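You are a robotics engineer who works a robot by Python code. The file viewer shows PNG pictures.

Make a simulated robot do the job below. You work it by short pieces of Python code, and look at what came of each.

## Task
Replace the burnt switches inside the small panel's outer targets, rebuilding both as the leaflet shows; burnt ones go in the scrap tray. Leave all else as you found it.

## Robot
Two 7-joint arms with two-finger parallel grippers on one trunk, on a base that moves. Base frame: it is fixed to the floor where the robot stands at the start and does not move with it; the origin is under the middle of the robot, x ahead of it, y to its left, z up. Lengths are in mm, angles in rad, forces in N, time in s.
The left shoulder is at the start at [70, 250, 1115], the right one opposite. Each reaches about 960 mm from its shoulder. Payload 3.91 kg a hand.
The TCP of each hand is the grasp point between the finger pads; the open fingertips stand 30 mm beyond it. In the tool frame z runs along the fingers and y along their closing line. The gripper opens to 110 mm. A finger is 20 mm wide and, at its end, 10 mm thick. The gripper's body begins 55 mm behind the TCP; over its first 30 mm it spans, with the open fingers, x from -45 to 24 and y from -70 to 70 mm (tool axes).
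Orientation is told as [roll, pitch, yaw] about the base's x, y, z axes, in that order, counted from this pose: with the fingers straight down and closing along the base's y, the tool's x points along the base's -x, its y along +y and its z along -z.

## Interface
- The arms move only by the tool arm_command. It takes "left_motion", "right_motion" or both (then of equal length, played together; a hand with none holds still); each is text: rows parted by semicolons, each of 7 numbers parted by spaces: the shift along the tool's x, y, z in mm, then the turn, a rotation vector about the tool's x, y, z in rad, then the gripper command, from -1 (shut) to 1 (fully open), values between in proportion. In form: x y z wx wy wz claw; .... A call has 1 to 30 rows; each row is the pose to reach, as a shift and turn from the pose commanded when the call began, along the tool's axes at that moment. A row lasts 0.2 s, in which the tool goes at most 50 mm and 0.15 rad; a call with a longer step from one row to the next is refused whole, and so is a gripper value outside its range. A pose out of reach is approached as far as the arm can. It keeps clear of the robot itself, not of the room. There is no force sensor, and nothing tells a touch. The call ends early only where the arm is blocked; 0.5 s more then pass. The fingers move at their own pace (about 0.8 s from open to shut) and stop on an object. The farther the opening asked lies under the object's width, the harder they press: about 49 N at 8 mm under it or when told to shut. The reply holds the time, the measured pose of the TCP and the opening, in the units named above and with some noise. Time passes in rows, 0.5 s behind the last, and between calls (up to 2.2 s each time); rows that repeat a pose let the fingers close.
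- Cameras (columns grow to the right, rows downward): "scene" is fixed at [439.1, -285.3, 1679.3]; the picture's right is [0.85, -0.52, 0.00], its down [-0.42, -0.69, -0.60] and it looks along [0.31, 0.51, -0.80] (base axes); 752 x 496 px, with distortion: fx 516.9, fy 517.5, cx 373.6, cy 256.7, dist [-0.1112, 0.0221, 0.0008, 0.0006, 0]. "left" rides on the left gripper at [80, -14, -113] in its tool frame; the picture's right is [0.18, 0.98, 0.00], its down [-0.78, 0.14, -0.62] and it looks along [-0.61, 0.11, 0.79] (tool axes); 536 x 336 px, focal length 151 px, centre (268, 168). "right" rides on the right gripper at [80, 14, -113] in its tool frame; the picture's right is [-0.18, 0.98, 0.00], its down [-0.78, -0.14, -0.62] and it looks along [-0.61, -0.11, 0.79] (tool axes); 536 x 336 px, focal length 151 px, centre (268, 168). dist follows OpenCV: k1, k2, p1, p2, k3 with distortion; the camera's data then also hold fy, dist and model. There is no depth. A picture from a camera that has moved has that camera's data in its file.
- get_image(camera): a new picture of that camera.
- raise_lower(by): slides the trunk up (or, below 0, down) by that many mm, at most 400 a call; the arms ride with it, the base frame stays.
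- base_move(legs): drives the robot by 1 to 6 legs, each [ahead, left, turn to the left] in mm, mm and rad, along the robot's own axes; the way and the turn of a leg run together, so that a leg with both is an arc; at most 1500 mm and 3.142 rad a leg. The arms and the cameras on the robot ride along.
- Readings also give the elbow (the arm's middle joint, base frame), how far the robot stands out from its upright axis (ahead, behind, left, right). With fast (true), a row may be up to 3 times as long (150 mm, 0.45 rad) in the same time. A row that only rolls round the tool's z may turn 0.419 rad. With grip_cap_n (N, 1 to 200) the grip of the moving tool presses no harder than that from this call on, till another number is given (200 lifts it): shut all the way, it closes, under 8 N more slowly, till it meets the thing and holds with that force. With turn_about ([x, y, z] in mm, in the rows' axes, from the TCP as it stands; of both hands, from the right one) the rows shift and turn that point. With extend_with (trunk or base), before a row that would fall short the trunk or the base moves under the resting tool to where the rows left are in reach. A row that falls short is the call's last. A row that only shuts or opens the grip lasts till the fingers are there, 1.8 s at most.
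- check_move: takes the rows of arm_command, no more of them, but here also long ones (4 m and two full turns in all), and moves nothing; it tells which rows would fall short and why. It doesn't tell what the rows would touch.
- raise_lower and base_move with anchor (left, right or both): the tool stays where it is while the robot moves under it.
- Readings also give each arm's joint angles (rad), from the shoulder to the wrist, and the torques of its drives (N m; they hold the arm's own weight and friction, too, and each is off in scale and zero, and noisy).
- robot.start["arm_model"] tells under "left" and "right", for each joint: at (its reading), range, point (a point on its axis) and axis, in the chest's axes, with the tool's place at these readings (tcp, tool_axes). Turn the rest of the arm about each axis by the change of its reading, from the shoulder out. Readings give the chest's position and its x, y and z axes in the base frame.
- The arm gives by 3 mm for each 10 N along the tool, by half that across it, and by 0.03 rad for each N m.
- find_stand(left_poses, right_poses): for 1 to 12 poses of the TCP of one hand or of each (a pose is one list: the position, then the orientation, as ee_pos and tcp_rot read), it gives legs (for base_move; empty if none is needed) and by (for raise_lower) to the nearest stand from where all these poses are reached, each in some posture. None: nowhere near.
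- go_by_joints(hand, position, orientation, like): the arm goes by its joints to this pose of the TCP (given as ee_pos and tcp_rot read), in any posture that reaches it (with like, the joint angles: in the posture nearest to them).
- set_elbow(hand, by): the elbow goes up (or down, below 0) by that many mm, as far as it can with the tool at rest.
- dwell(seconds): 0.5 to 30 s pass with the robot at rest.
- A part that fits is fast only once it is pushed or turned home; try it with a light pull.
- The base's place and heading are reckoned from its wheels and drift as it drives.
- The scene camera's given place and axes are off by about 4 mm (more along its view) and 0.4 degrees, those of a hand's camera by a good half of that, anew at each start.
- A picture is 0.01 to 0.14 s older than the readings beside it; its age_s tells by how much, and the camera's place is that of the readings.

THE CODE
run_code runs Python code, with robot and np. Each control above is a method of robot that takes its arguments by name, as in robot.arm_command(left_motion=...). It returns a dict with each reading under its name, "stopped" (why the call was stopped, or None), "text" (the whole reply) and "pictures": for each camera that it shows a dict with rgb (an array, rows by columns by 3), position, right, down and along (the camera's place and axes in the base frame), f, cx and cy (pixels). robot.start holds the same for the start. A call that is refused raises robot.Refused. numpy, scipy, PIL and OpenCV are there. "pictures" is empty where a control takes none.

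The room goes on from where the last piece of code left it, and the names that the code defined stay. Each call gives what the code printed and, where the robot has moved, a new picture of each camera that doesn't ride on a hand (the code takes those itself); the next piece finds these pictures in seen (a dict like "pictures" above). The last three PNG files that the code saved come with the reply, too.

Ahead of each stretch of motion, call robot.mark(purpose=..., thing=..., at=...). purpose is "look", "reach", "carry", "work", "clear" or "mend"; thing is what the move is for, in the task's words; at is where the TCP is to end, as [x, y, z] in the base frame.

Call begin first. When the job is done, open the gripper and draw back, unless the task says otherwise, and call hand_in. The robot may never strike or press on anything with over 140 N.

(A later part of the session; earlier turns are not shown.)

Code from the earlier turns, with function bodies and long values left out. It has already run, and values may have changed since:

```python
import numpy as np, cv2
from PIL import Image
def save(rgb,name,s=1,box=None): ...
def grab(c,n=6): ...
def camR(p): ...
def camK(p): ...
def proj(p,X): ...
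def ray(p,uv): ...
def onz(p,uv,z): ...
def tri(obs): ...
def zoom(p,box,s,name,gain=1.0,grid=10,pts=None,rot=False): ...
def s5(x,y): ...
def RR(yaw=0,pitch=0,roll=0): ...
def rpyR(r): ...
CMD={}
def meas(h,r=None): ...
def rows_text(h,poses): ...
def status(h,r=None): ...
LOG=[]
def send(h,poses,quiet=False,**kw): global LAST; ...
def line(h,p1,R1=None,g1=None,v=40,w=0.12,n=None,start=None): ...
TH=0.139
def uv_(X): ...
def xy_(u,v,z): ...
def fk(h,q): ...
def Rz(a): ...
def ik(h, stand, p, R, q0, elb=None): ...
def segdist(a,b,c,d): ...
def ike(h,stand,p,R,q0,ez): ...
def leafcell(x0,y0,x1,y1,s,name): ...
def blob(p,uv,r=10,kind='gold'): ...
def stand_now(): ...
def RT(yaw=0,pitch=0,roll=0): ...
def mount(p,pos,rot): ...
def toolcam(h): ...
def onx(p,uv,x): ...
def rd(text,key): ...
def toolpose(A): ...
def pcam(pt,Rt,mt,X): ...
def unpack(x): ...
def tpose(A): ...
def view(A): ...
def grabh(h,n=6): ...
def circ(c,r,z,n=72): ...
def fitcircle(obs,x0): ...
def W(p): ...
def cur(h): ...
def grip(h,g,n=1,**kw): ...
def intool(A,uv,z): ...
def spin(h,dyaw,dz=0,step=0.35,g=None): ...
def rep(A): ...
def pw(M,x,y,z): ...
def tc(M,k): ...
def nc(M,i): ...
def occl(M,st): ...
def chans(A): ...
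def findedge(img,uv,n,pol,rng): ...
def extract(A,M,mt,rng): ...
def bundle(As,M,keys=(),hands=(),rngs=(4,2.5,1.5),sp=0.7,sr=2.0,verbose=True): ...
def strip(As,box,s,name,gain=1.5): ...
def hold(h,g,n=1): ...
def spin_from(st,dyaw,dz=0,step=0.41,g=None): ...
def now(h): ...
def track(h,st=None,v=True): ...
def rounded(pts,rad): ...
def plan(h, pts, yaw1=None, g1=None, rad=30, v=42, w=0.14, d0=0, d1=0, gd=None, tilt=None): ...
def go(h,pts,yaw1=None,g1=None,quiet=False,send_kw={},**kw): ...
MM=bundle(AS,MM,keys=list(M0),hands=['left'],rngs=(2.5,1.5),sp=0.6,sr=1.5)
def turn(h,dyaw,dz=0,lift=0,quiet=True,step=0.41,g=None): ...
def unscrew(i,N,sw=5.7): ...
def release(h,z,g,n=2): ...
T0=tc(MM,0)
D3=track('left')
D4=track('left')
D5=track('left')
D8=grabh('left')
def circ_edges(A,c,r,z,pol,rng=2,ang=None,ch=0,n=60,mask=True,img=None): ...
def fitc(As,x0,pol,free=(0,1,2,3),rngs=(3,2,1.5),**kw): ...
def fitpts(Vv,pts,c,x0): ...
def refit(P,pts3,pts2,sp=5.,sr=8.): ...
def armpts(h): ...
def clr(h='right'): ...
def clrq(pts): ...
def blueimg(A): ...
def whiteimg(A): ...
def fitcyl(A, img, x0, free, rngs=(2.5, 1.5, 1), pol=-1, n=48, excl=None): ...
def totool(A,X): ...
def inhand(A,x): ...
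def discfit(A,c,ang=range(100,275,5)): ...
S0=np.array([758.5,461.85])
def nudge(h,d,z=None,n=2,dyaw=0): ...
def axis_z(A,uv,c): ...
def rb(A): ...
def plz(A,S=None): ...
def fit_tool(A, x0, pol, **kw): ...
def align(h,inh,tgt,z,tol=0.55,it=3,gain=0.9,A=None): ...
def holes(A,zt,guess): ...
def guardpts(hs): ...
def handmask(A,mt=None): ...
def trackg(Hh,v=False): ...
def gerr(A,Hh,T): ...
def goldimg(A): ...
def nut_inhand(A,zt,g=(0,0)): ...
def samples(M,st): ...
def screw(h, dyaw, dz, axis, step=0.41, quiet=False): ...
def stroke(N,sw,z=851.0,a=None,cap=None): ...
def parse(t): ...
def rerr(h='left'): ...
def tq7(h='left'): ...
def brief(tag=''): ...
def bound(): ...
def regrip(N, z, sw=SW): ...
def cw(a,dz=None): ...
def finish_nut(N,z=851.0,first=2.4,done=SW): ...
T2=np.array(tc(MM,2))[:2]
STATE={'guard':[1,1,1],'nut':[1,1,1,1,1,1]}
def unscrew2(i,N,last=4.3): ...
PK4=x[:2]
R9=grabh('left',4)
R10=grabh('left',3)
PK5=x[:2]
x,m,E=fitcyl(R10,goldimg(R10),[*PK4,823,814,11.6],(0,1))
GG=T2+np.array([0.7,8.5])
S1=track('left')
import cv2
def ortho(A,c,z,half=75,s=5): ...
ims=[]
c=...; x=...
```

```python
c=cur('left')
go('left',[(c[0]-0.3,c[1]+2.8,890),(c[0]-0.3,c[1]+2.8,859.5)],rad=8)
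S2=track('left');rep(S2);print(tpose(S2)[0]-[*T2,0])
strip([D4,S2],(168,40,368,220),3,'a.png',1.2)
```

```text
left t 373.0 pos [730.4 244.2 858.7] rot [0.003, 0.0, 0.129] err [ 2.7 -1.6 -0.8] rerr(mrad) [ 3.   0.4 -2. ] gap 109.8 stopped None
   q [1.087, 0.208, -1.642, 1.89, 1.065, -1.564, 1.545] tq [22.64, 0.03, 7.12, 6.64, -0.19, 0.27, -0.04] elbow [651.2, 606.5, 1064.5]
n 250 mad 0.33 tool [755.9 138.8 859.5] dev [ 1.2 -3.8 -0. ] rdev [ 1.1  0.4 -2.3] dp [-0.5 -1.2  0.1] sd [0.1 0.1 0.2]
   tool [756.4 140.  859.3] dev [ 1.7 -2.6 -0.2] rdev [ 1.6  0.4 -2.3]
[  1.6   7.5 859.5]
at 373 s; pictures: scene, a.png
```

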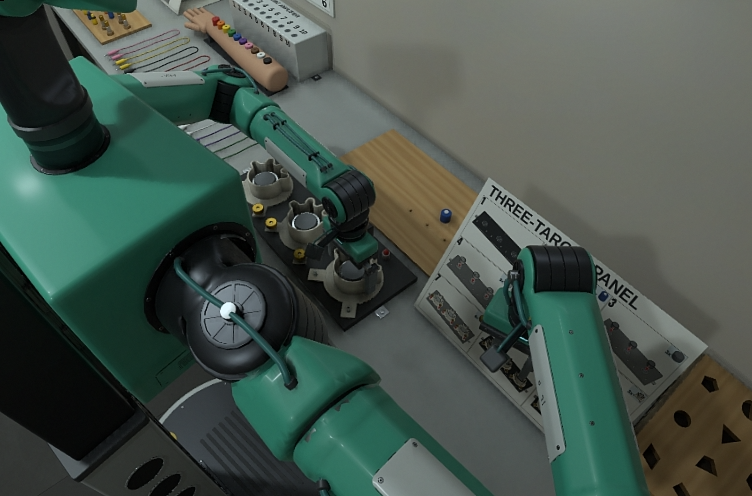

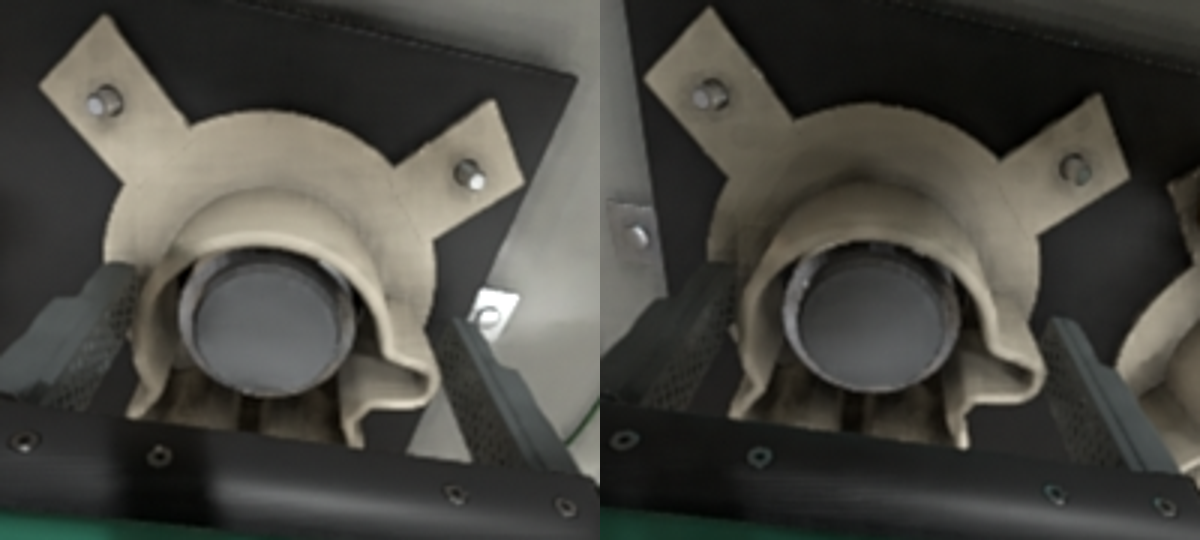

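```python
c=cur('left');R=CMD['left']['R'];p1=W([c[0]-0.6,c[1]+1.5,c[2]])
send('left',[(p1,R,104),(p1,R,0),(p1,R,0)])
S3=track('left');rep(S3);print(tpose(S3)[0]-[*T2,0])
STATE['guard'][2]=2
robot.mark(purpose='carry',thing='guard of the right target, park on the board',at=W([1012,309,855]).tolist())
nudge('left',(0,0),866.5,n=2);status('left')
S4=track('left');rep(S4)
strip([D5,S3,S4],(168,40,368,220),3,'a.png',1.2)
```

```text
left t 373.8 pos [728.3 247.  859.5] rot [0.002, 0.0, 0.131] err [ 1.4 -0.2  0. ] rerr(mrad) [ 2.   0.3 -0. ] gap 96.4 stopped None
   q [1.087, 0.215, -1.641, 1.899, 1.065, -1.562, 1.546] tq [22.09, 0.78, 6.56, 7.32, 0.53, -0.44, -0.05] elbow [649.7, 609.1, 1065.3]
n 256 mad 0.51 tool [755.5 140.2 859.6] dev [ 1.4 -3.9  0.1] rdev [ 2.1  1.3 -0.8] dp [-0.  -1.9 -0.2] sd [0.1 0.1 0.2]
   tool [755.5 142.1 859.9] dev [ 1.4 -2.   0.4] rdev [ 1.3 -0.  -1.1]
[  1.2   8.9 859.6]
left t 374.6 pos [729.1 245.8 866.3] rot [-0.005, -0.006, 0.133] err [ 2.2 -1.4 -0.2] rerr(mrad) [-4.2 -6.6  2. ] gap 96.4 stopped None
   q [1.093, 0.218, -1.634, 1.915, 1.065, -1.569, 1.555] tq [22.52, 0.18, 6.45, 8.31, 1.42, -1.28, 0.01] elbow [651.4, 615.1, 1066.2]
n 189 mad 0.48 tool [755.8 140.9 866.3] dev [ 1.7 -3.2 -0.2] rdev [-4.8 -6.2  2.8] dp [-0.2 -2.   0.5] sd [0.1 0.2 0.2]
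   tool [756.  142.9 865.8] dev [ 1.9 -1.2 -0.7] rdev [-3.7 -6.2  1. ]
at 375 s; pictures: scene, a.png
```

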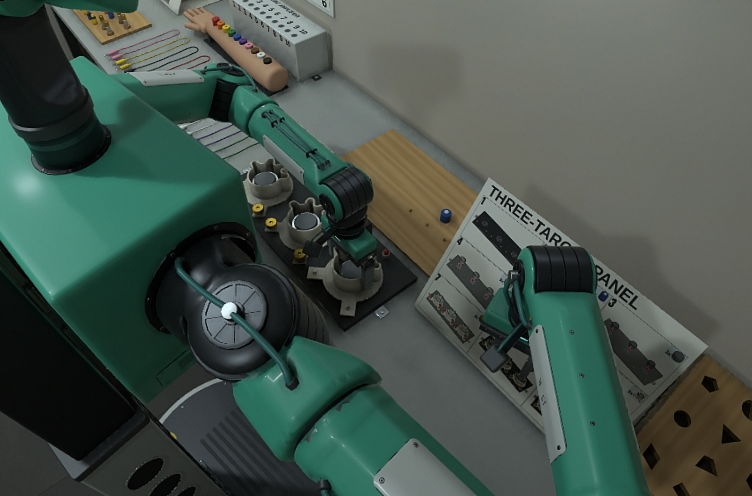

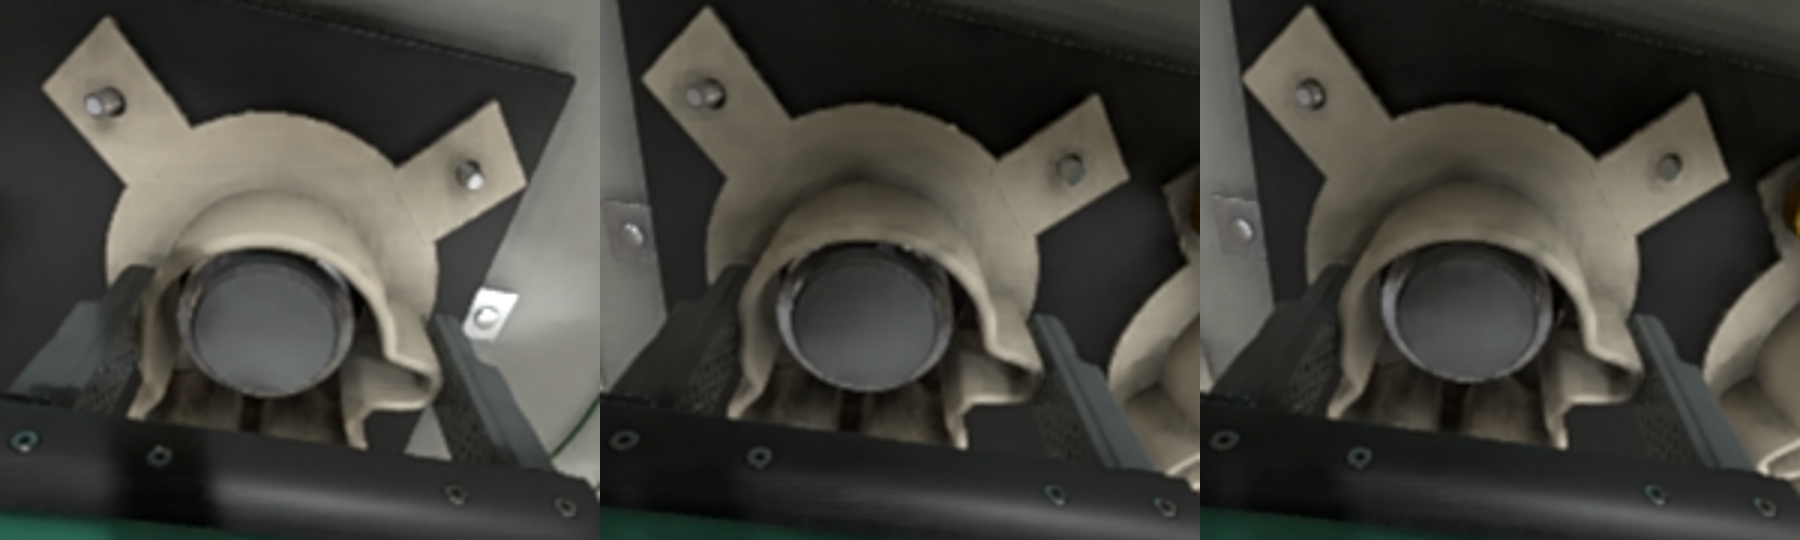

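```python
c=cur('left')
go('left',[(c[0]+0.5,c[1]-0.7,938),(1011,310,938),(1011,310,853.5)],rad=25)
STATE['guard'][2]=0
S5=grabh('left',4);rep(S5)
strip([D8,S5],(168,40,368,220),3,'a.png',1.2)
```

```text
left t 377.6 pos [959.4 447.5 854.6] rot [0.003, 0.001, 0.131] err [1.1 0.4 1.1] rerr(mrad) [ 2.8  1.4 -0. ] gap 96.4 stopped None
   q [1.204, 0.312, -1.494, 1.225, 1.251, -1.417, 0.768] tq [31.24, 2.23, 7.3, 4.42, 0.1, 0.09, -0.02] elbow [650.9, 649.7, 1110.8]
   tool [1011.8  310.6  854.7] dev [0.8 0.6 1.2] rdev [2.3 1.2 0.5]
at 378 s; pictures: scene, a.png
```

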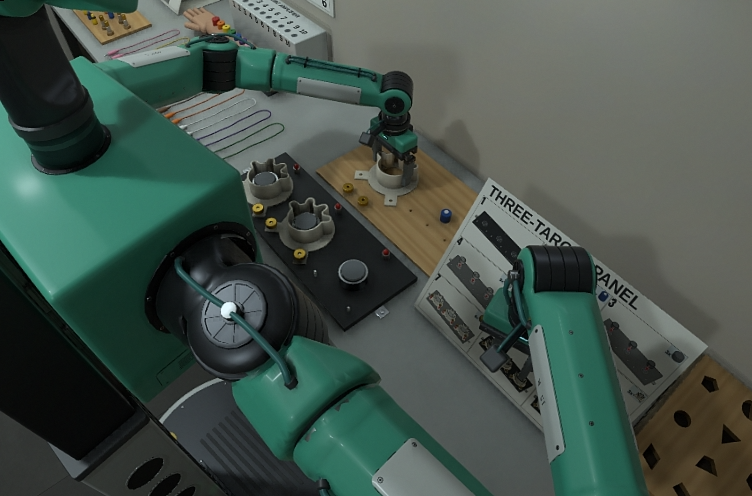

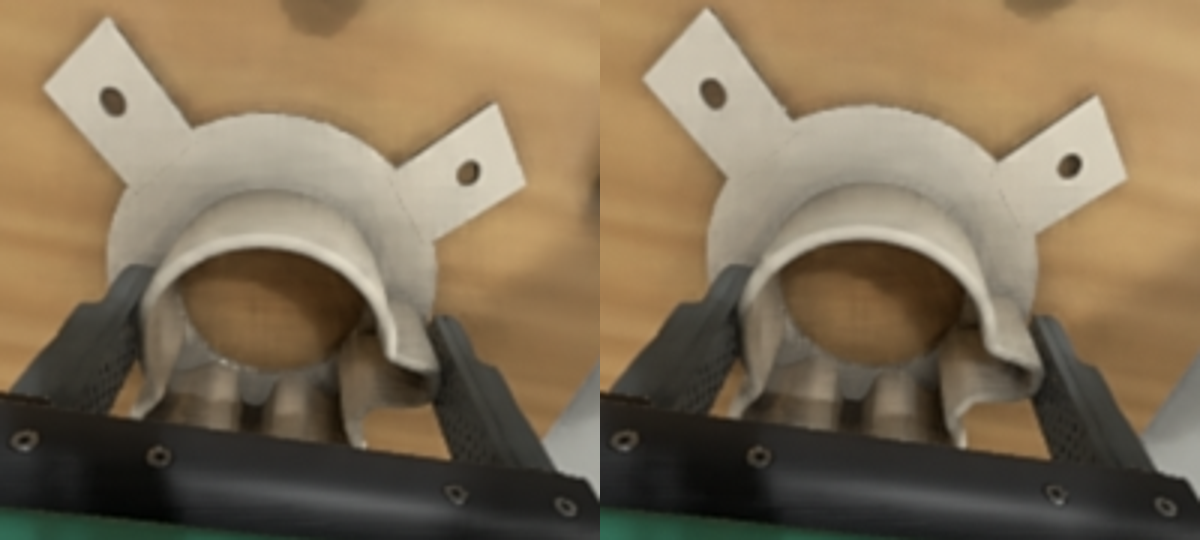

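```python
robot.mark(purpose='clear',thing='guard of the right target',at=W([1011,310,925]).tolist())
release('left',854.3,110)
S6=grabh('left',3);rep(S6)
robot.mark(purpose='reach',thing='chrome ring of the right target',at=W([*T2,851]).tolist())
c=cur('left')
go('left',[(c[0],c[1],925),(T2[0]-0.5,T2[1]+2,925),(T2[0]-0.5,T2[1]+2,885)],g1=74,gd=(70,280),rad=25)
U1=track('left');rep(U1)
x,m,Es=fitc([U1],[*T2,839.5,29.3],-1,free=(0,1,3),mask=False);print(x,m,T2)
zoom(U1,(188,60,348,200),6,'a.png',1.3,pts=Es[0])
```

```text
tool [1011.4  311.2  854.8] dev [0.4 1.2 0.5] rdev [3.2 1.8 0.2]
left t 381.0 pos [728.  236.7 882.8] rot [0.001, -0.001, 0.131] err [-0.1  0.3 -2.2] rerr(mrad) [ 1.1 -0.9  0. ] gap 74.0 stopped None
   q [1.115, 0.19, -1.618, 1.916, 1.103, -1.597, 1.574] tq [23.11, -1.26, 7.34, 6.74, -0.08, 0.3, 0.07] elbow [660.2, 602.8, 1073.6]
n 228 mad 0.31 tool [754.9 132.4 883.4] dev [ 1.1 -0.9 -1.6] rdev [-1.2  1.3 -0.5] dp [ 0.8 -1.   1. ] sd [0.2 0.2 0.2]
   tool [754.1 133.4 882.3] dev [ 0.3  0.1 -2.7] rdev [ 0.6 -0.2  0.5]
[755.1 131.1 839.5  29.7] 0.09682587089563022 [754.3 131.3]
at 381 s; pictures: scene, a.png
```

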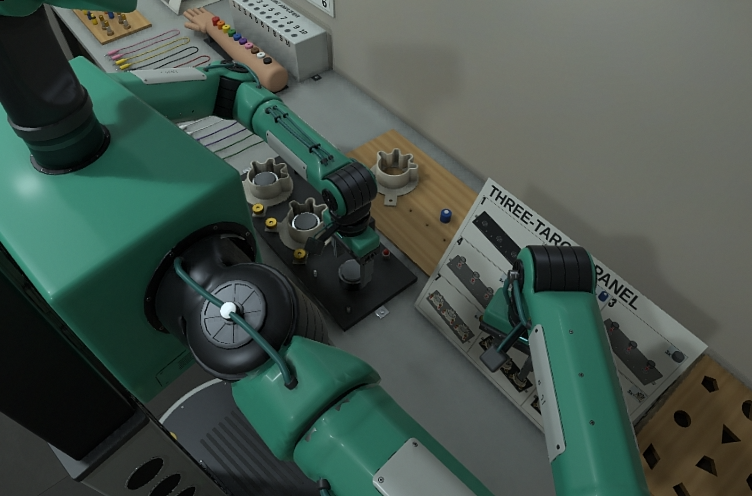

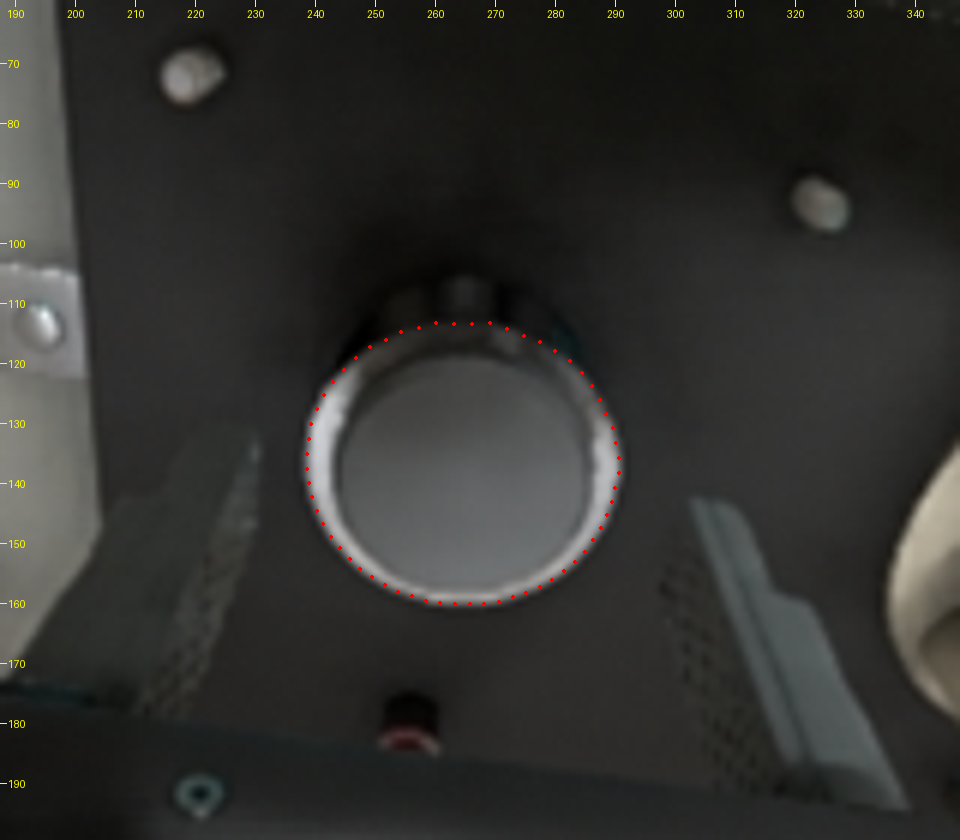

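```python
nudge('left',(-0.3,-0.8),851.0,n=3)
U2=track('left');rep(U2)
e=np.array([754.8,131.2])-tpose(U2)[0][:2];print(e)
c=cur('left');R=CMD['left']['R'];p1=W([c[0]+0.7*e[0],c[1]+0.7*e[1],c[2]])
send('left',[(p1,R,66),(p1,R,0),(p1,R,0)])
U3=track('left');rep(U3)
robot.mark(purpose='carry',thing='chrome ring of the right target, park on the board',at=W([922,200,845]).tolist())
nudge('left',(0,0),856.5,n=1);status('left')
U4=track('left');rep(U4)
strip([U2,U3,U4],(198,70,338,200),4,'a.png',1.5)
```

```text
n 160 mad 0.53 tool [754.4 130.7 850.8] dev [ 0.9 -1.8 -0.2] rdev [-0.3  0.8  2.1] dp [ 1.4 -1.   1. ] sd [0.1 0.1 0.2]
   tool [753.  131.7 849.8] dev [-0.5 -0.8 -1.2] rdev [-0.9  0.5  0.1]
[0.4 0.5]
left t 383.1 pos [729.  236.6 849.9] rot [0.002, 0.006, 0.129] err [ 0.9  0.6 -1.1] rerr(mrad) [ 1.2  6.2 -2. ] gap 57.7 stopped None
   q [1.073, 0.188, -1.653, 1.868, 1.054, -1.555, 1.548] tq [23.13, -1.34, 7.32, 6.7, -0.02, 0.13, -0.06] elbow [652.6, 600.0, 1057.9]
n 155 mad 0.27 tool [754.7 131.2 850.4] dev [ 1.  -1.6 -0.6] rdev [-1.   6.2 -0.3] dp [ 0.8 -1.3  0.4] sd [0.1 0.2 0.2]
   tool [754.  132.5 850. ] dev [ 0.2 -0.3 -1. ] rdev [ 1.6  5.2 -0.2]
left t 383.8 pos [728.5 236.3 855.4] rot [0.002, 0.006, 0.129] err [ 0.4  0.3 -1.1] rerr(mrad) [ 1.2  6.2 -2. ] gap 57.7 stopped None
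   q [1.079, 0.187, -1.644, 1.874, 1.063, -1.566, 1.552] tq [23.19, -1.51, 7.43, 6.72, 0.0, 0.2, -0.01] elbow [655.4, 599.8, 1060.0]
n 170 mad 0.24 tool [755.1 131.1 856.3] dev [ 1.3 -1.7 -0.2] rdev [-0.9  6.2 -0.4] dp [ 0.8 -1.4  0.6] sd [0.1 0.2 0.2]
   tool [754.3 132.5 855.7] dev [ 0.6 -0.3 -0.8] rdev [ 1.5  5.4 -1. ]
at 384 s; pictures: scene, a.png
```

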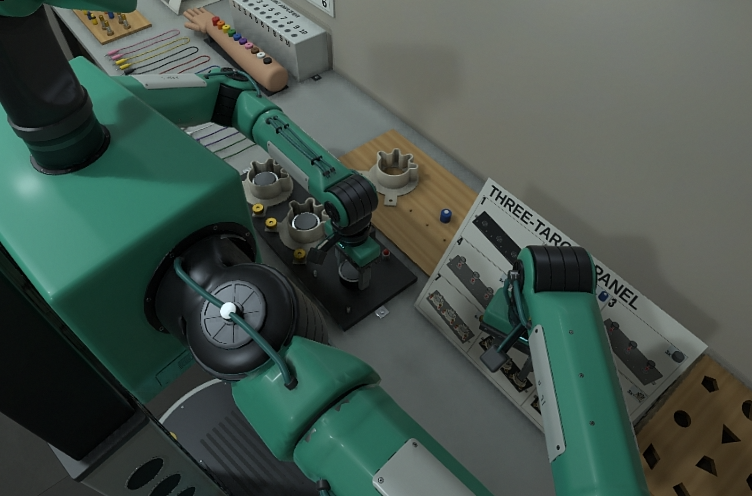

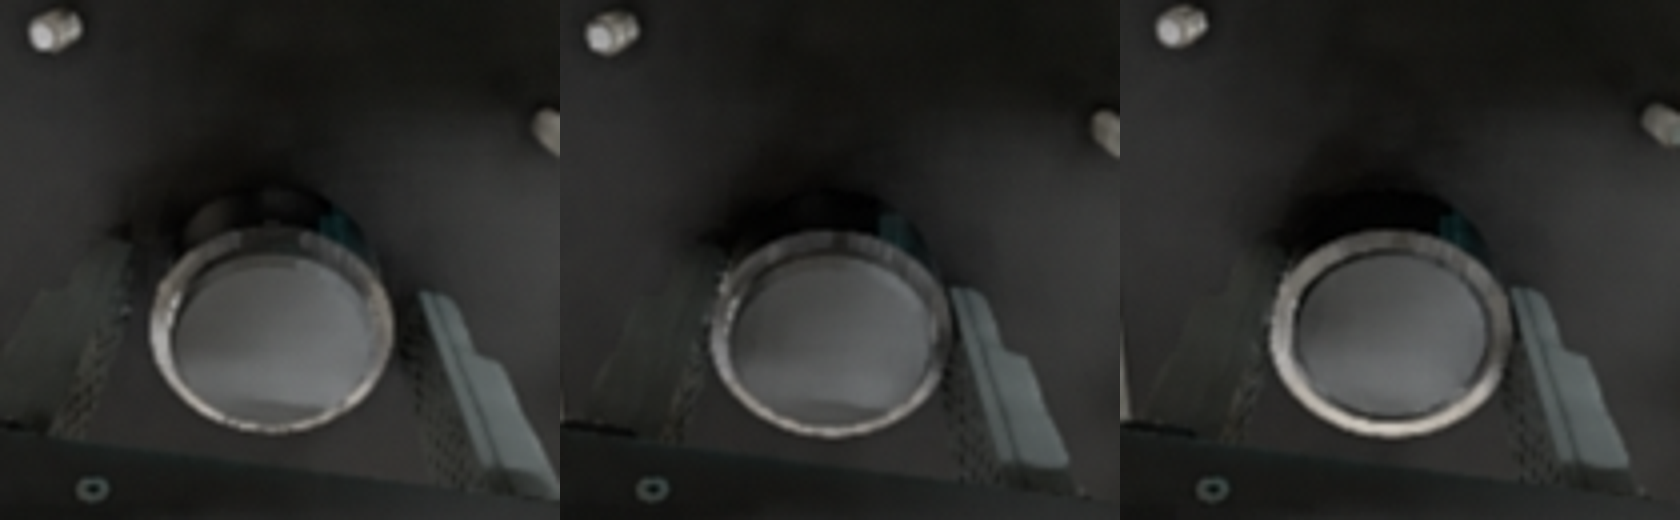

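```python
PKR=np.array([919.,172.])
c=cur('left')
go('left',[(c[0],c[1],915),(*PKR,915),(*PKR,845.0)],rad=18)
U5=grabh('left',4);rep(U5)
zoom(U5,(188,60,348,200),5,'a.png',1.1)
```

```text
left t 386.0 pos [885.4 298.8 847. ] rot [0.002, 0.006, 0.129] err [-0.9  1.1  2. ] rerr(mrad) [ 1.2  6.2 -2. ] gap 57.7 stopped None
   q [1.152, 0.173, -1.559, 1.442, 1.169, -1.461, 1.131] tq [28.79, 0.05, 7.82, 5.83, -0.14, 0.21, 0.05] elbow [668.1, 599.0, 1088.8]
   tool [917.7 172.6 846.9] dev [-1.3  0.6  1.9] rdev [ 1.2  4.7 -1.3]
at 386 s; pictures: scene, a.png
```

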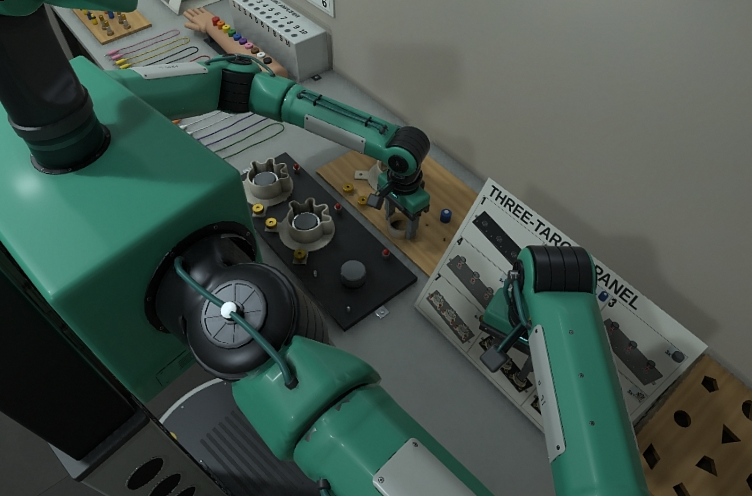

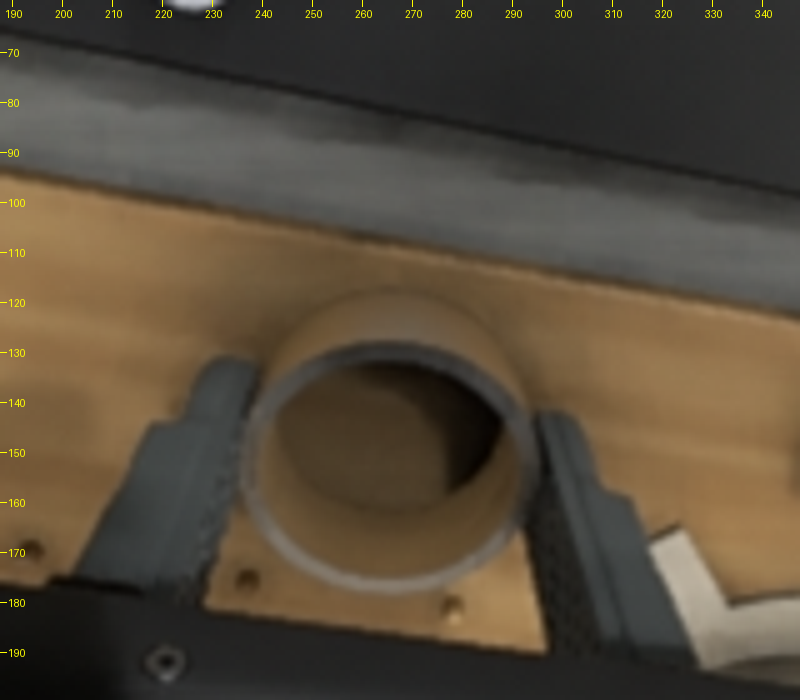

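```python
robot.mark(purpose='clear',thing='chrome ring of the right target',at=W([*PKR,905]).tolist())
release('left',846.0,72)
U6=grabh('left',3);rep(U6)
robot.mark(purpose='reach',thing='grey cap of the right target',at=W([*T2,858]).tolist())
c=cur('left')
go('left',[(c[0],c[1],905),(T2[0]-0.3,T2[1]+1.3,905),(T2[0]-0.3,T2[1]+1.3,882)],g1=66,gd=(60,180),rad=16)
V1=track('left');rep(V1)
x,m,Es=fitc([V1],[*T2,844.5,24.7],-1,free=(0,1,3),mask=False);print(x,m,T2)
zoom(V1,(188,60,348,200),5,'a.png',1.5,pts=Es[0])
```

```text
tool [918.  172.3 847.5] dev [-1.   0.3  1.5] rdev [-0.7  1.2  0.5]
left t 388.8 pos [729.1 235.2 882.4] rot [0.0, -0.001, 0.132] err [ 0.7 -0.6  0.4] rerr(mrad) [ 0.1 -1.   1. ] gap 65.4 stopped None
   q [1.108, 0.187, -1.614, 1.909, 1.094, -1.6, 1.571] tq [23.49, 0.25, 7.27, 6.84, 0.05, 0.05, 0.01] elbow [660.0, 601.8, 1069.7]
n 232 mad 0.53 tool [755.8 131.1 882.8] dev [ 1.7 -1.5  0.8] rdev [ 0.3 -1.4  2.4] dp [ 0.9 -0.9  0.5] sd [0.2 0.2 0.2]
   tool [754.9 132.  882.3] dev [ 0.8 -0.6  0.3] rdev [ 0.4 -2.   1.9]
[754.2 131.1 844.5  24.7] 0.1814820656898899 [754.3 131.3]
at 389 s; pictures: scene, a.png
```

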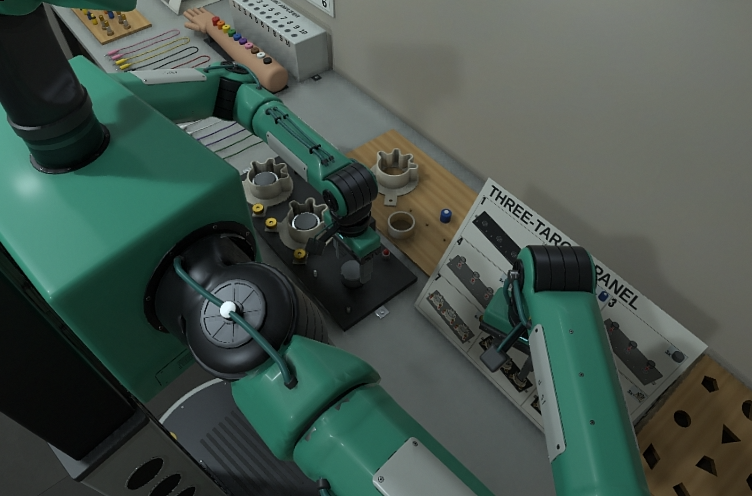

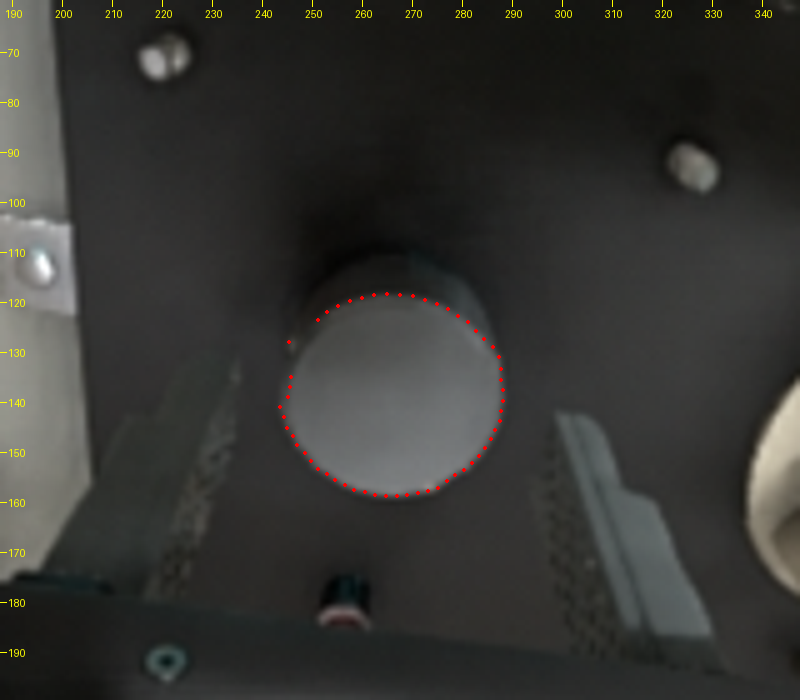

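```python
nudge('left',(-0.8,0.2),857.5,n=3)
V2=track('left');rep(V2)
e=np.array([754.3,131.2])-tpose(V2)[0][:2];print(e)
c=cur('left');R=CMD['left']['R'];p1=W([c[0]+0.6*e[0],c[1]+0.6*e[1],c[2]])
send('left',[(p1,R,58),(p1,R,0),(p1,R,0)])
V3=track('left');rep(V3);capcmd=cur('left').copy()
robot.mark(purpose='carry',thing='grey cap of the right target, hold it aside',at=W([750,420,930]).tolist())
nudge('left',(0,0),863,n=1);status('left')
V4=track('left');rep(V4)
strip([V2,V3,V4],(198,70,338,200),4,'a.png',1.5)
```

```text
n 178 mad 0.24 tool [755.1 131.7 859.2] dev [ 1.9 -1.1  1.7] rdev [-1.9 -1.   0.9] dp [ 0.8 -1.   0.7] sd [0.1 0.2 0.2]
   tool [754.3 132.7 858.5] dev [ 1.1 -0.1  1. ] rdev [-0.3 -2.   1.9]
[-0.8 -0.5]
left t 391.0 pos [728.2 233.3 858.5] rot [0.004, 0.0, 0.132] err [ 1.1 -2.2  1. ] rerr(mrad) [4.  0.5 1. ] gap 48.8 stopped None
   q [1.075, 0.183, -1.641, 1.878, 1.056, -1.573, 1.557] tq [22.85, -1.32, 7.2, 6.61, 0.05, 0.03, 0.03] elbow [657.1, 598.1, 1057.5]
n 184 mad 0.42 tool [753.8 129.7 858.5] dev [ 1.1 -2.7  1. ] rdev [2.8 0.8 2.8] dp [ 1.  -0.7 -0. ] sd [0.2 0.1 0.2]
   tool [752.8 130.4 858.5] dev [ 0.1 -2.1  1. ] rdev [3.7 1.  1.4]
left t 391.6 pos [728.4 236.4 863.8] rot [0.004, 0.0, 0.132] err [1.3 0.9 0.8] rerr(mrad) [4.  0.5 1. ] gap 48.8 stopped None
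   q [1.082, 0.188, -1.632, 1.888, 1.065, -1.581, 1.56] tq [23.17, -0.99, 7.31, 6.88, 0.08, 0.0, -0.01] elbow [653.9, 599.1, 1063.7]
n 205 mad 0.35 tool [753.8 131.1 864.5] dev [ 1.1 -1.4  1.5] rdev [3.  1.1 3.4] dp [ 0.5 -1.3  0.8] sd [0.1 0.1 0.2]
   tool [753.3 132.4 863.7] dev [ 0.6 -0.1  0.7] rdev [3.3 0.7 2. ]
at 392 s; pictures: scene, a.png
```

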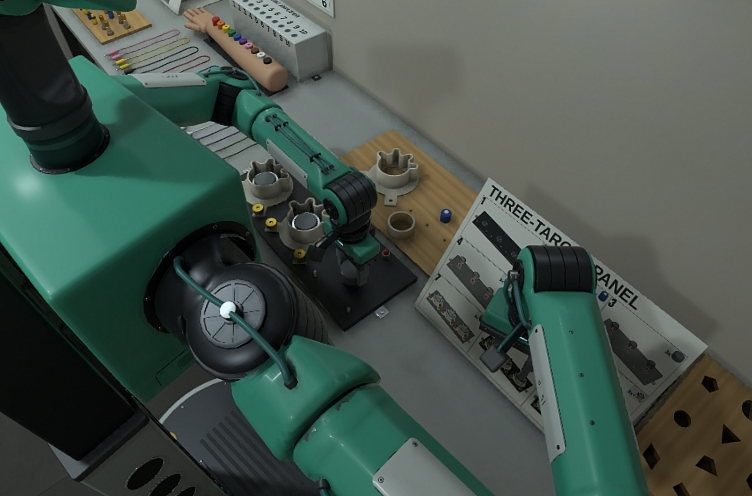

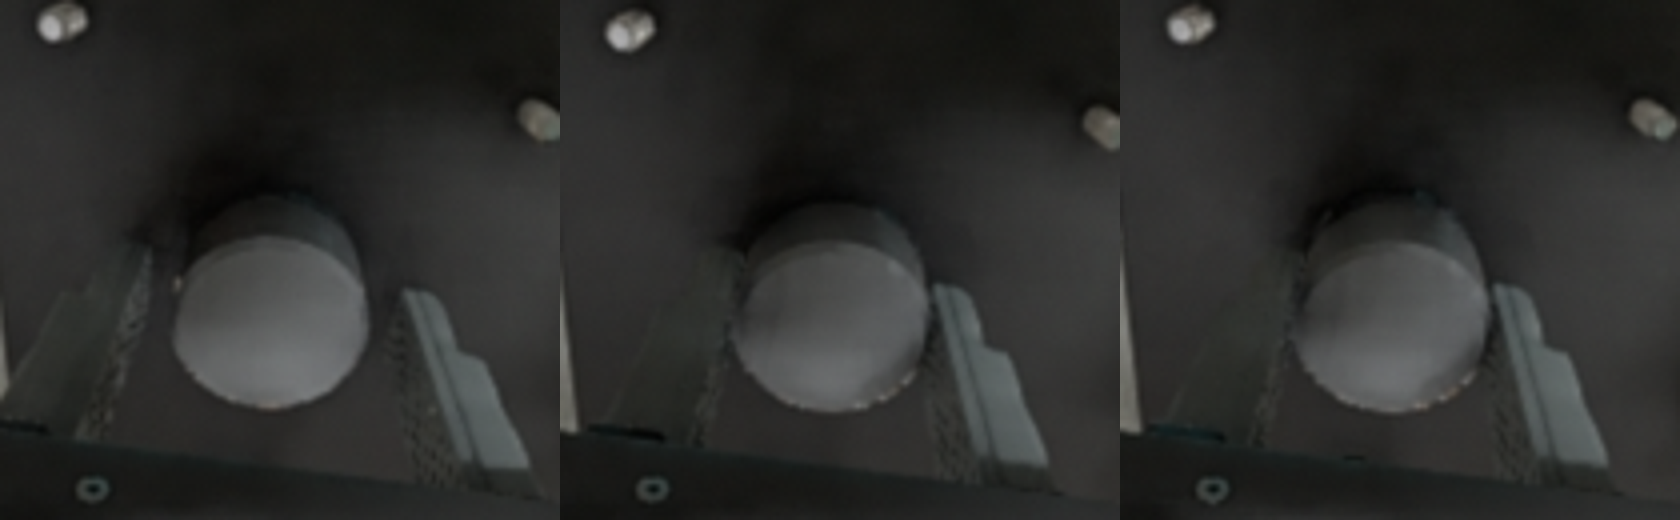

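```python
c=cur('left')
go('left',[(c[0],c[1],935),(750,440,935)],rad=25)
S2c=T2+np.array([1.5,0])
robot.mark(purpose='reach',thing='burnt switch of the right target',at=W([*S2c,858]).tolist())
rows,y=plan('right',[(S2c[0],S2c[1]-40,1000),(*S2c,950),(*S2c,895)],None,38,rad=40)
print(robot.check_move(right_motion=rows_text('right',rows))['text'])
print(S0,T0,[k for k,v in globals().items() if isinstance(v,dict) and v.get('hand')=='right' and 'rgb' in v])
```

```text
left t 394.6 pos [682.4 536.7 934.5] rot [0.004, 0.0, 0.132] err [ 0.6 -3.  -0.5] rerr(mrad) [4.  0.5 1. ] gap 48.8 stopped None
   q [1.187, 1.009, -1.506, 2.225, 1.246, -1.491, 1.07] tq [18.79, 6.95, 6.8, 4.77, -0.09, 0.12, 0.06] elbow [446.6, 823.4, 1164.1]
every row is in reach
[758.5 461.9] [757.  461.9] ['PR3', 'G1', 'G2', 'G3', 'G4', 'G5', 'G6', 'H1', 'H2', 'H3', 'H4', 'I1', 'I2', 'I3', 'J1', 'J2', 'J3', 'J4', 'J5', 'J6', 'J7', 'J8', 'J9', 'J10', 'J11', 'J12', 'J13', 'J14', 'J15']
at 395 s; pictures: scene
```

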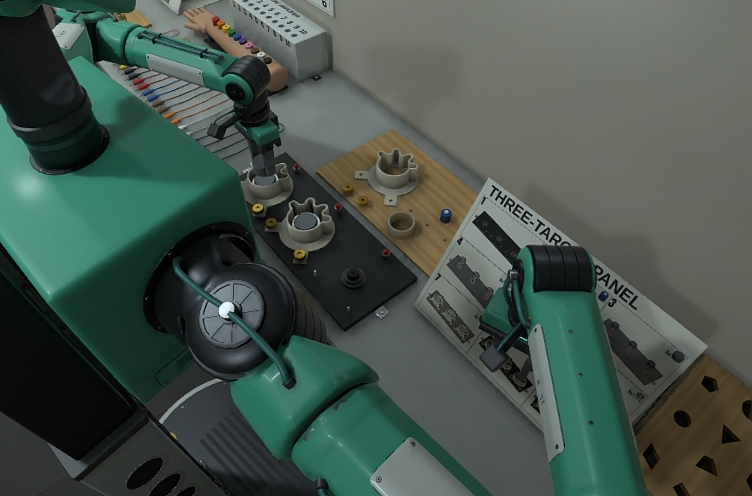

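```python
go('right',[(S2c[0],S2c[1]-40,1000),(*S2c,950),(*S2c,890)],None,38,rad=40)
clr()
W1=track('right');rep(W1)
c_,m,E=discfit(W1,S2c);print('socket',c_,m)
for nm in ['G1','G2','G3','G4','G5','G6']:
    A=globals()[nm];print(nm,tpose(A)[0].round(1),A['gap'])
zoom(W1,(188,60,348,200),6,'a.png',2.0,pts=E)
```

```text
right t 397.8 pos [727.2 237.9 889.3] rot [0.006, 0.003, 0.433] err [-3.1  3.2 -0.7] rerr(mrad) [ 4.2  5.3 -6. ] gap 38.3 stopped None
   q [1.492, 0.45, -2.004, 2.15, -1.901, 1.222, -1.515] tq [20.84, 0.83, 3.57, 1.51, -0.28, -0.28, 0.01] elbow [870.2, -81.2, 1212.7]
   forearm-leaflet 161.0 elbow [ 852.9 -200.  1209.8] wrist [ 751.8  131.8 1079.3] fk tcp [751.3 132.7 889.3] slope 20.0
n 266 mad 0.19 tool [754.  134.2 889. ] dev [-1.8  2.9 -1. ] rdev [ 3.   6.  -2.9] dp [ 0.1 -0.3  0.8] sd [0.1 0.2 0.2]
   tool [753.9 134.5 888.2] dev [-1.9  3.2 -1.8] rdev [ 2.8  5.5 -5.5]
socket [755.9 131.6] 0.21805717511691824
G1 [756.9 458.9 961.4] 60.5
G2 [757.  458.7 896.5] 40.3
G3 [758.3 460.7 856.7] 36.6
G4 [758.1 461.8 856.6] 22.4
G5 [758.3 462.  860. ] 22.4
G6 [756.7 463.6 915.7] 22.4
at 398 s; pictures: scene, a.png
```

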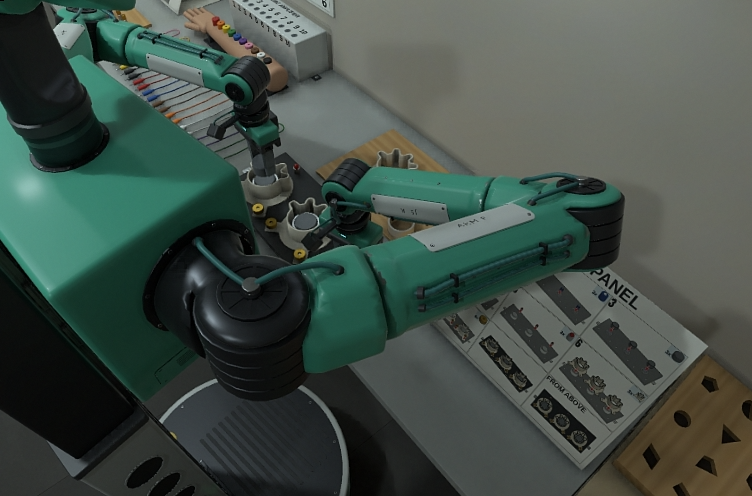

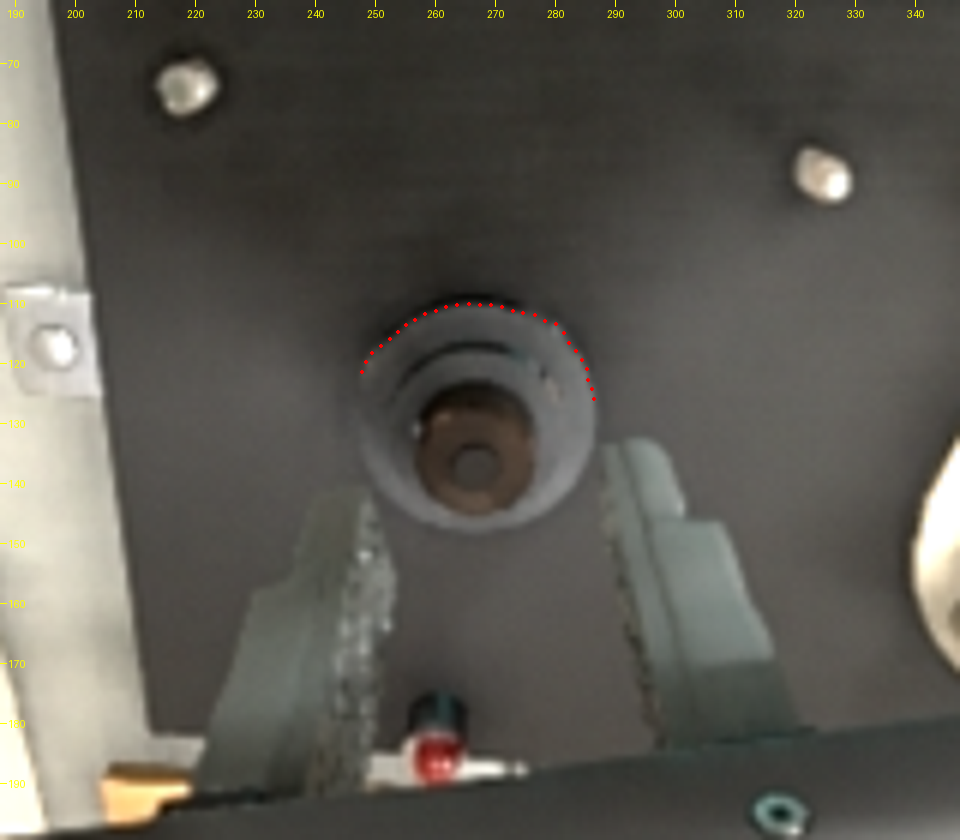

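```python
S2c=np.array([755.9,131.6])
nudge('right',(1.3,-1.9),858.0,n=3);status('right')
W2=track('right');rep(W2)
c_,m,E=discfit(W2,S2c);print('socket',c_,m)
e=S2c-tpose(W2)[0][:2];print(e)
if np.linalg.norm(e)<3.5:
    c=cur('right');R=CMD['right']['R'];p1=W([c[0]+0.6*e[0],c[1]+0.6*e[1],c[2]])
    send('right',[(p1,R,32),(p1,R,0),(p1,R,0)])
    W3=track('right');rep(W3)
    strip([W2,W3],(208,90,328,190),6,'a.png',2.0)
```

```text
right t 398.8 pos [729.4 234.7 856.9] rot [0.006, 0.003, 0.433] err [-2.5  1.7 -1.1] rerr(mrad) [ 4.2  5.3 -6. ] gap 38.3 stopped None
   q [1.438, 0.445, -2.037, 2.108, -1.963, 1.19, -1.522] tq [20.57, 0.95, 3.2, 2.2, -0.27, -0.37, 0.06] elbow [870.0, -78.6, 1191.2]
n 194 mad 0.16 tool [755.3 131.  857.2] dev [-1.8  1.6 -0.8] rdev [ 2.5  6.8 -3.5] dp [ 0.  -0.8  1.2] sd [0.1 0.2 0.2]
   tool [755.3 131.9 856. ] dev [-1.8  2.5 -2. ] rdev [ 3.1  6.1 -5.3]
socket [756.  131.2] 0.23313659859991098
[0.6 0.6]
right t 400.7 pos [729.1 234.6 857.1] rot [-0.002, 0.0, 0.433] err [-3.1  1.2 -0.9] rerr(mrad) [-1.8 -0.8 -6. ] gap 22.1 stopped None
   q [1.44, 0.443, -2.039, 2.11, -1.967, 1.197, -1.515] tq [20.37, 1.03, 2.88, 2.27, -0.24, 0.06, 0.11] elbow [868.6, -76.7, 1189.3]
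n 191 mad 0.15 tool [755.  131.  857.5] dev [-2.5  1.2 -0.5] rdev [-2.  -0.2 -3.4] dp [ 0.3 -1.1  0.8] sd [0.1 0.2 0.2]
   tool [754.8 132.1 856.6] dev [-2.7  2.4 -1.4] rdev [-1.2 -0.5 -5.5]
at 401 s; pictures: scene, a.png
```

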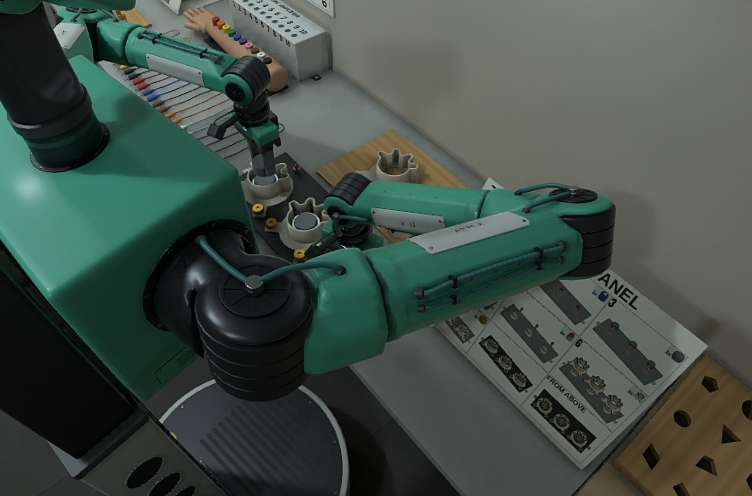

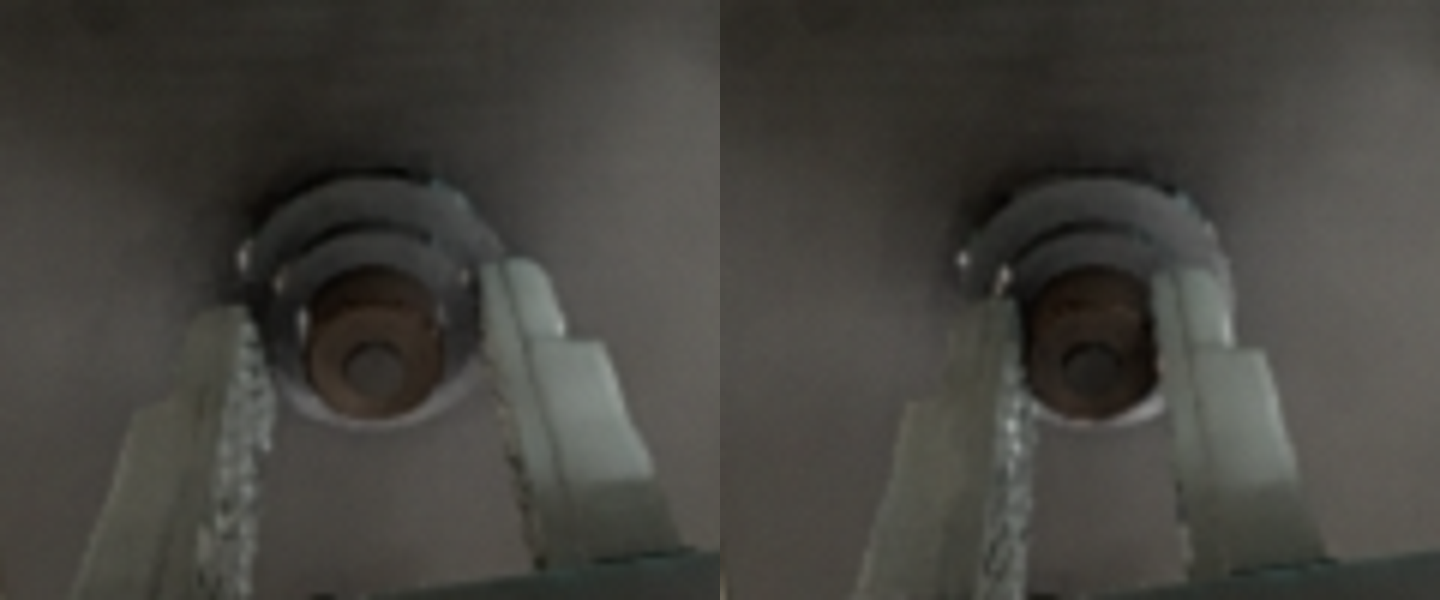

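```python
robot.mark(purpose='carry',thing='burnt switch of the right target, to the scrap tray',at=W([1106,-292,858]).tolist())
c=cur('right')
go('right',[(c[0],c[1],900)],v=14)
W4=track('right');rep(W4)
strip([W3,W4],(208,90,328,190),6,'a.png',2.0)
prev=None
for i,t in enumerate(LOG):
    d=parse(t)
    if 'right_ee_pos' not in d: continue
    p=uv_(np.array(d['right_ee_pos']))[0]
    if p[0]>900 and (prev is None or np.linalg.norm(p-prev)>0.0):
        print(i,d['time_s'],p.round(0),round(d['right_tcp_rot'][2]-TH,2),d['right_finger_gap'],d['right_joint angles'],uv_(np.array(d['right_elbow']))[0].round(0),d['chest position'][2])
    prev=p
```

```text
right t 401.9 pos [727.7 233.3 899.8] rot [-0.004, 0.002, 0.433] err [-4.5 -0.1 -0.2] rerr(mrad) [-4.5  0.1 -6. ] gap 22.1 stopped None
   q [1.522, 0.457, -2.002, 2.175, -1.88, 1.232, -1.506] tq [20.24, 0.21, 3.5, 1.45, -0.24, -0.31, 0.02] elbow [869.3, -79.0, 1219.7]
n 282 mad 0.24 tool [753.3 130.  900.3] dev [-4.2  0.3  0.3] rdev [-3.3  0.7 -3.8] dp [ 0.1 -0.3  0.6] sd [0.1 0.2 0.2]
   tool [753.2 130.3 899.7] dev [-4.3  0.5 -0.3] rdev [-3.7 -0.6 -6.4]
75 140.3 [1097. -180. 1018.] -1.57 22.4 [1.538, 0.909, -1.613, 1.318, -1.576, 1.501, -1.012] [ 770. -362. 1238.] 1246.7
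76 143.4 [1102. -267.  926.] -1.57 22.4 [1.684, 0.902, -2.149, 1.164, -1.292, 1.152, -1.241] [ 769. -357. 1265.] 1244.8
77 145.7 [1103. -254.  869.] -1.57 22.4 [1.621, 0.822, -2.255, 1.1, -1.203, 1.018, -1.262] [ 791. -337. 1248.] 1247.8
78 146.5 [1104. -254.  855.] -1.57 22.4 [1.553, 0.827, -2.173, 1.073, -1.255, 1.028, -1.258] [ 789. -337. 1233.] 1249.0
79 147.0 [1104. -254.  856.] -1.57 38.4 [1.553, 0.826, -2.173, 1.07, -1.253, 1.03, -1.26] [ 787. -335. 1234.] 1249.0
81 154.0 [901. 308. 851.] 0.3 38.4 [1.504, -0.003, -2.054, 1.353, -1.529, 1.082, -1.93] [ 858.  -20. 1213.] 1251.7
82 154.5 [901. 310. 851.] 0.3 22.4 [1.504, -0.003, -2.053, 1.351, -1.525, 1.086, -1.932] [ 858.  -20. 1213.] 1251.7
at 402 s; pictures: scene, a.png
```

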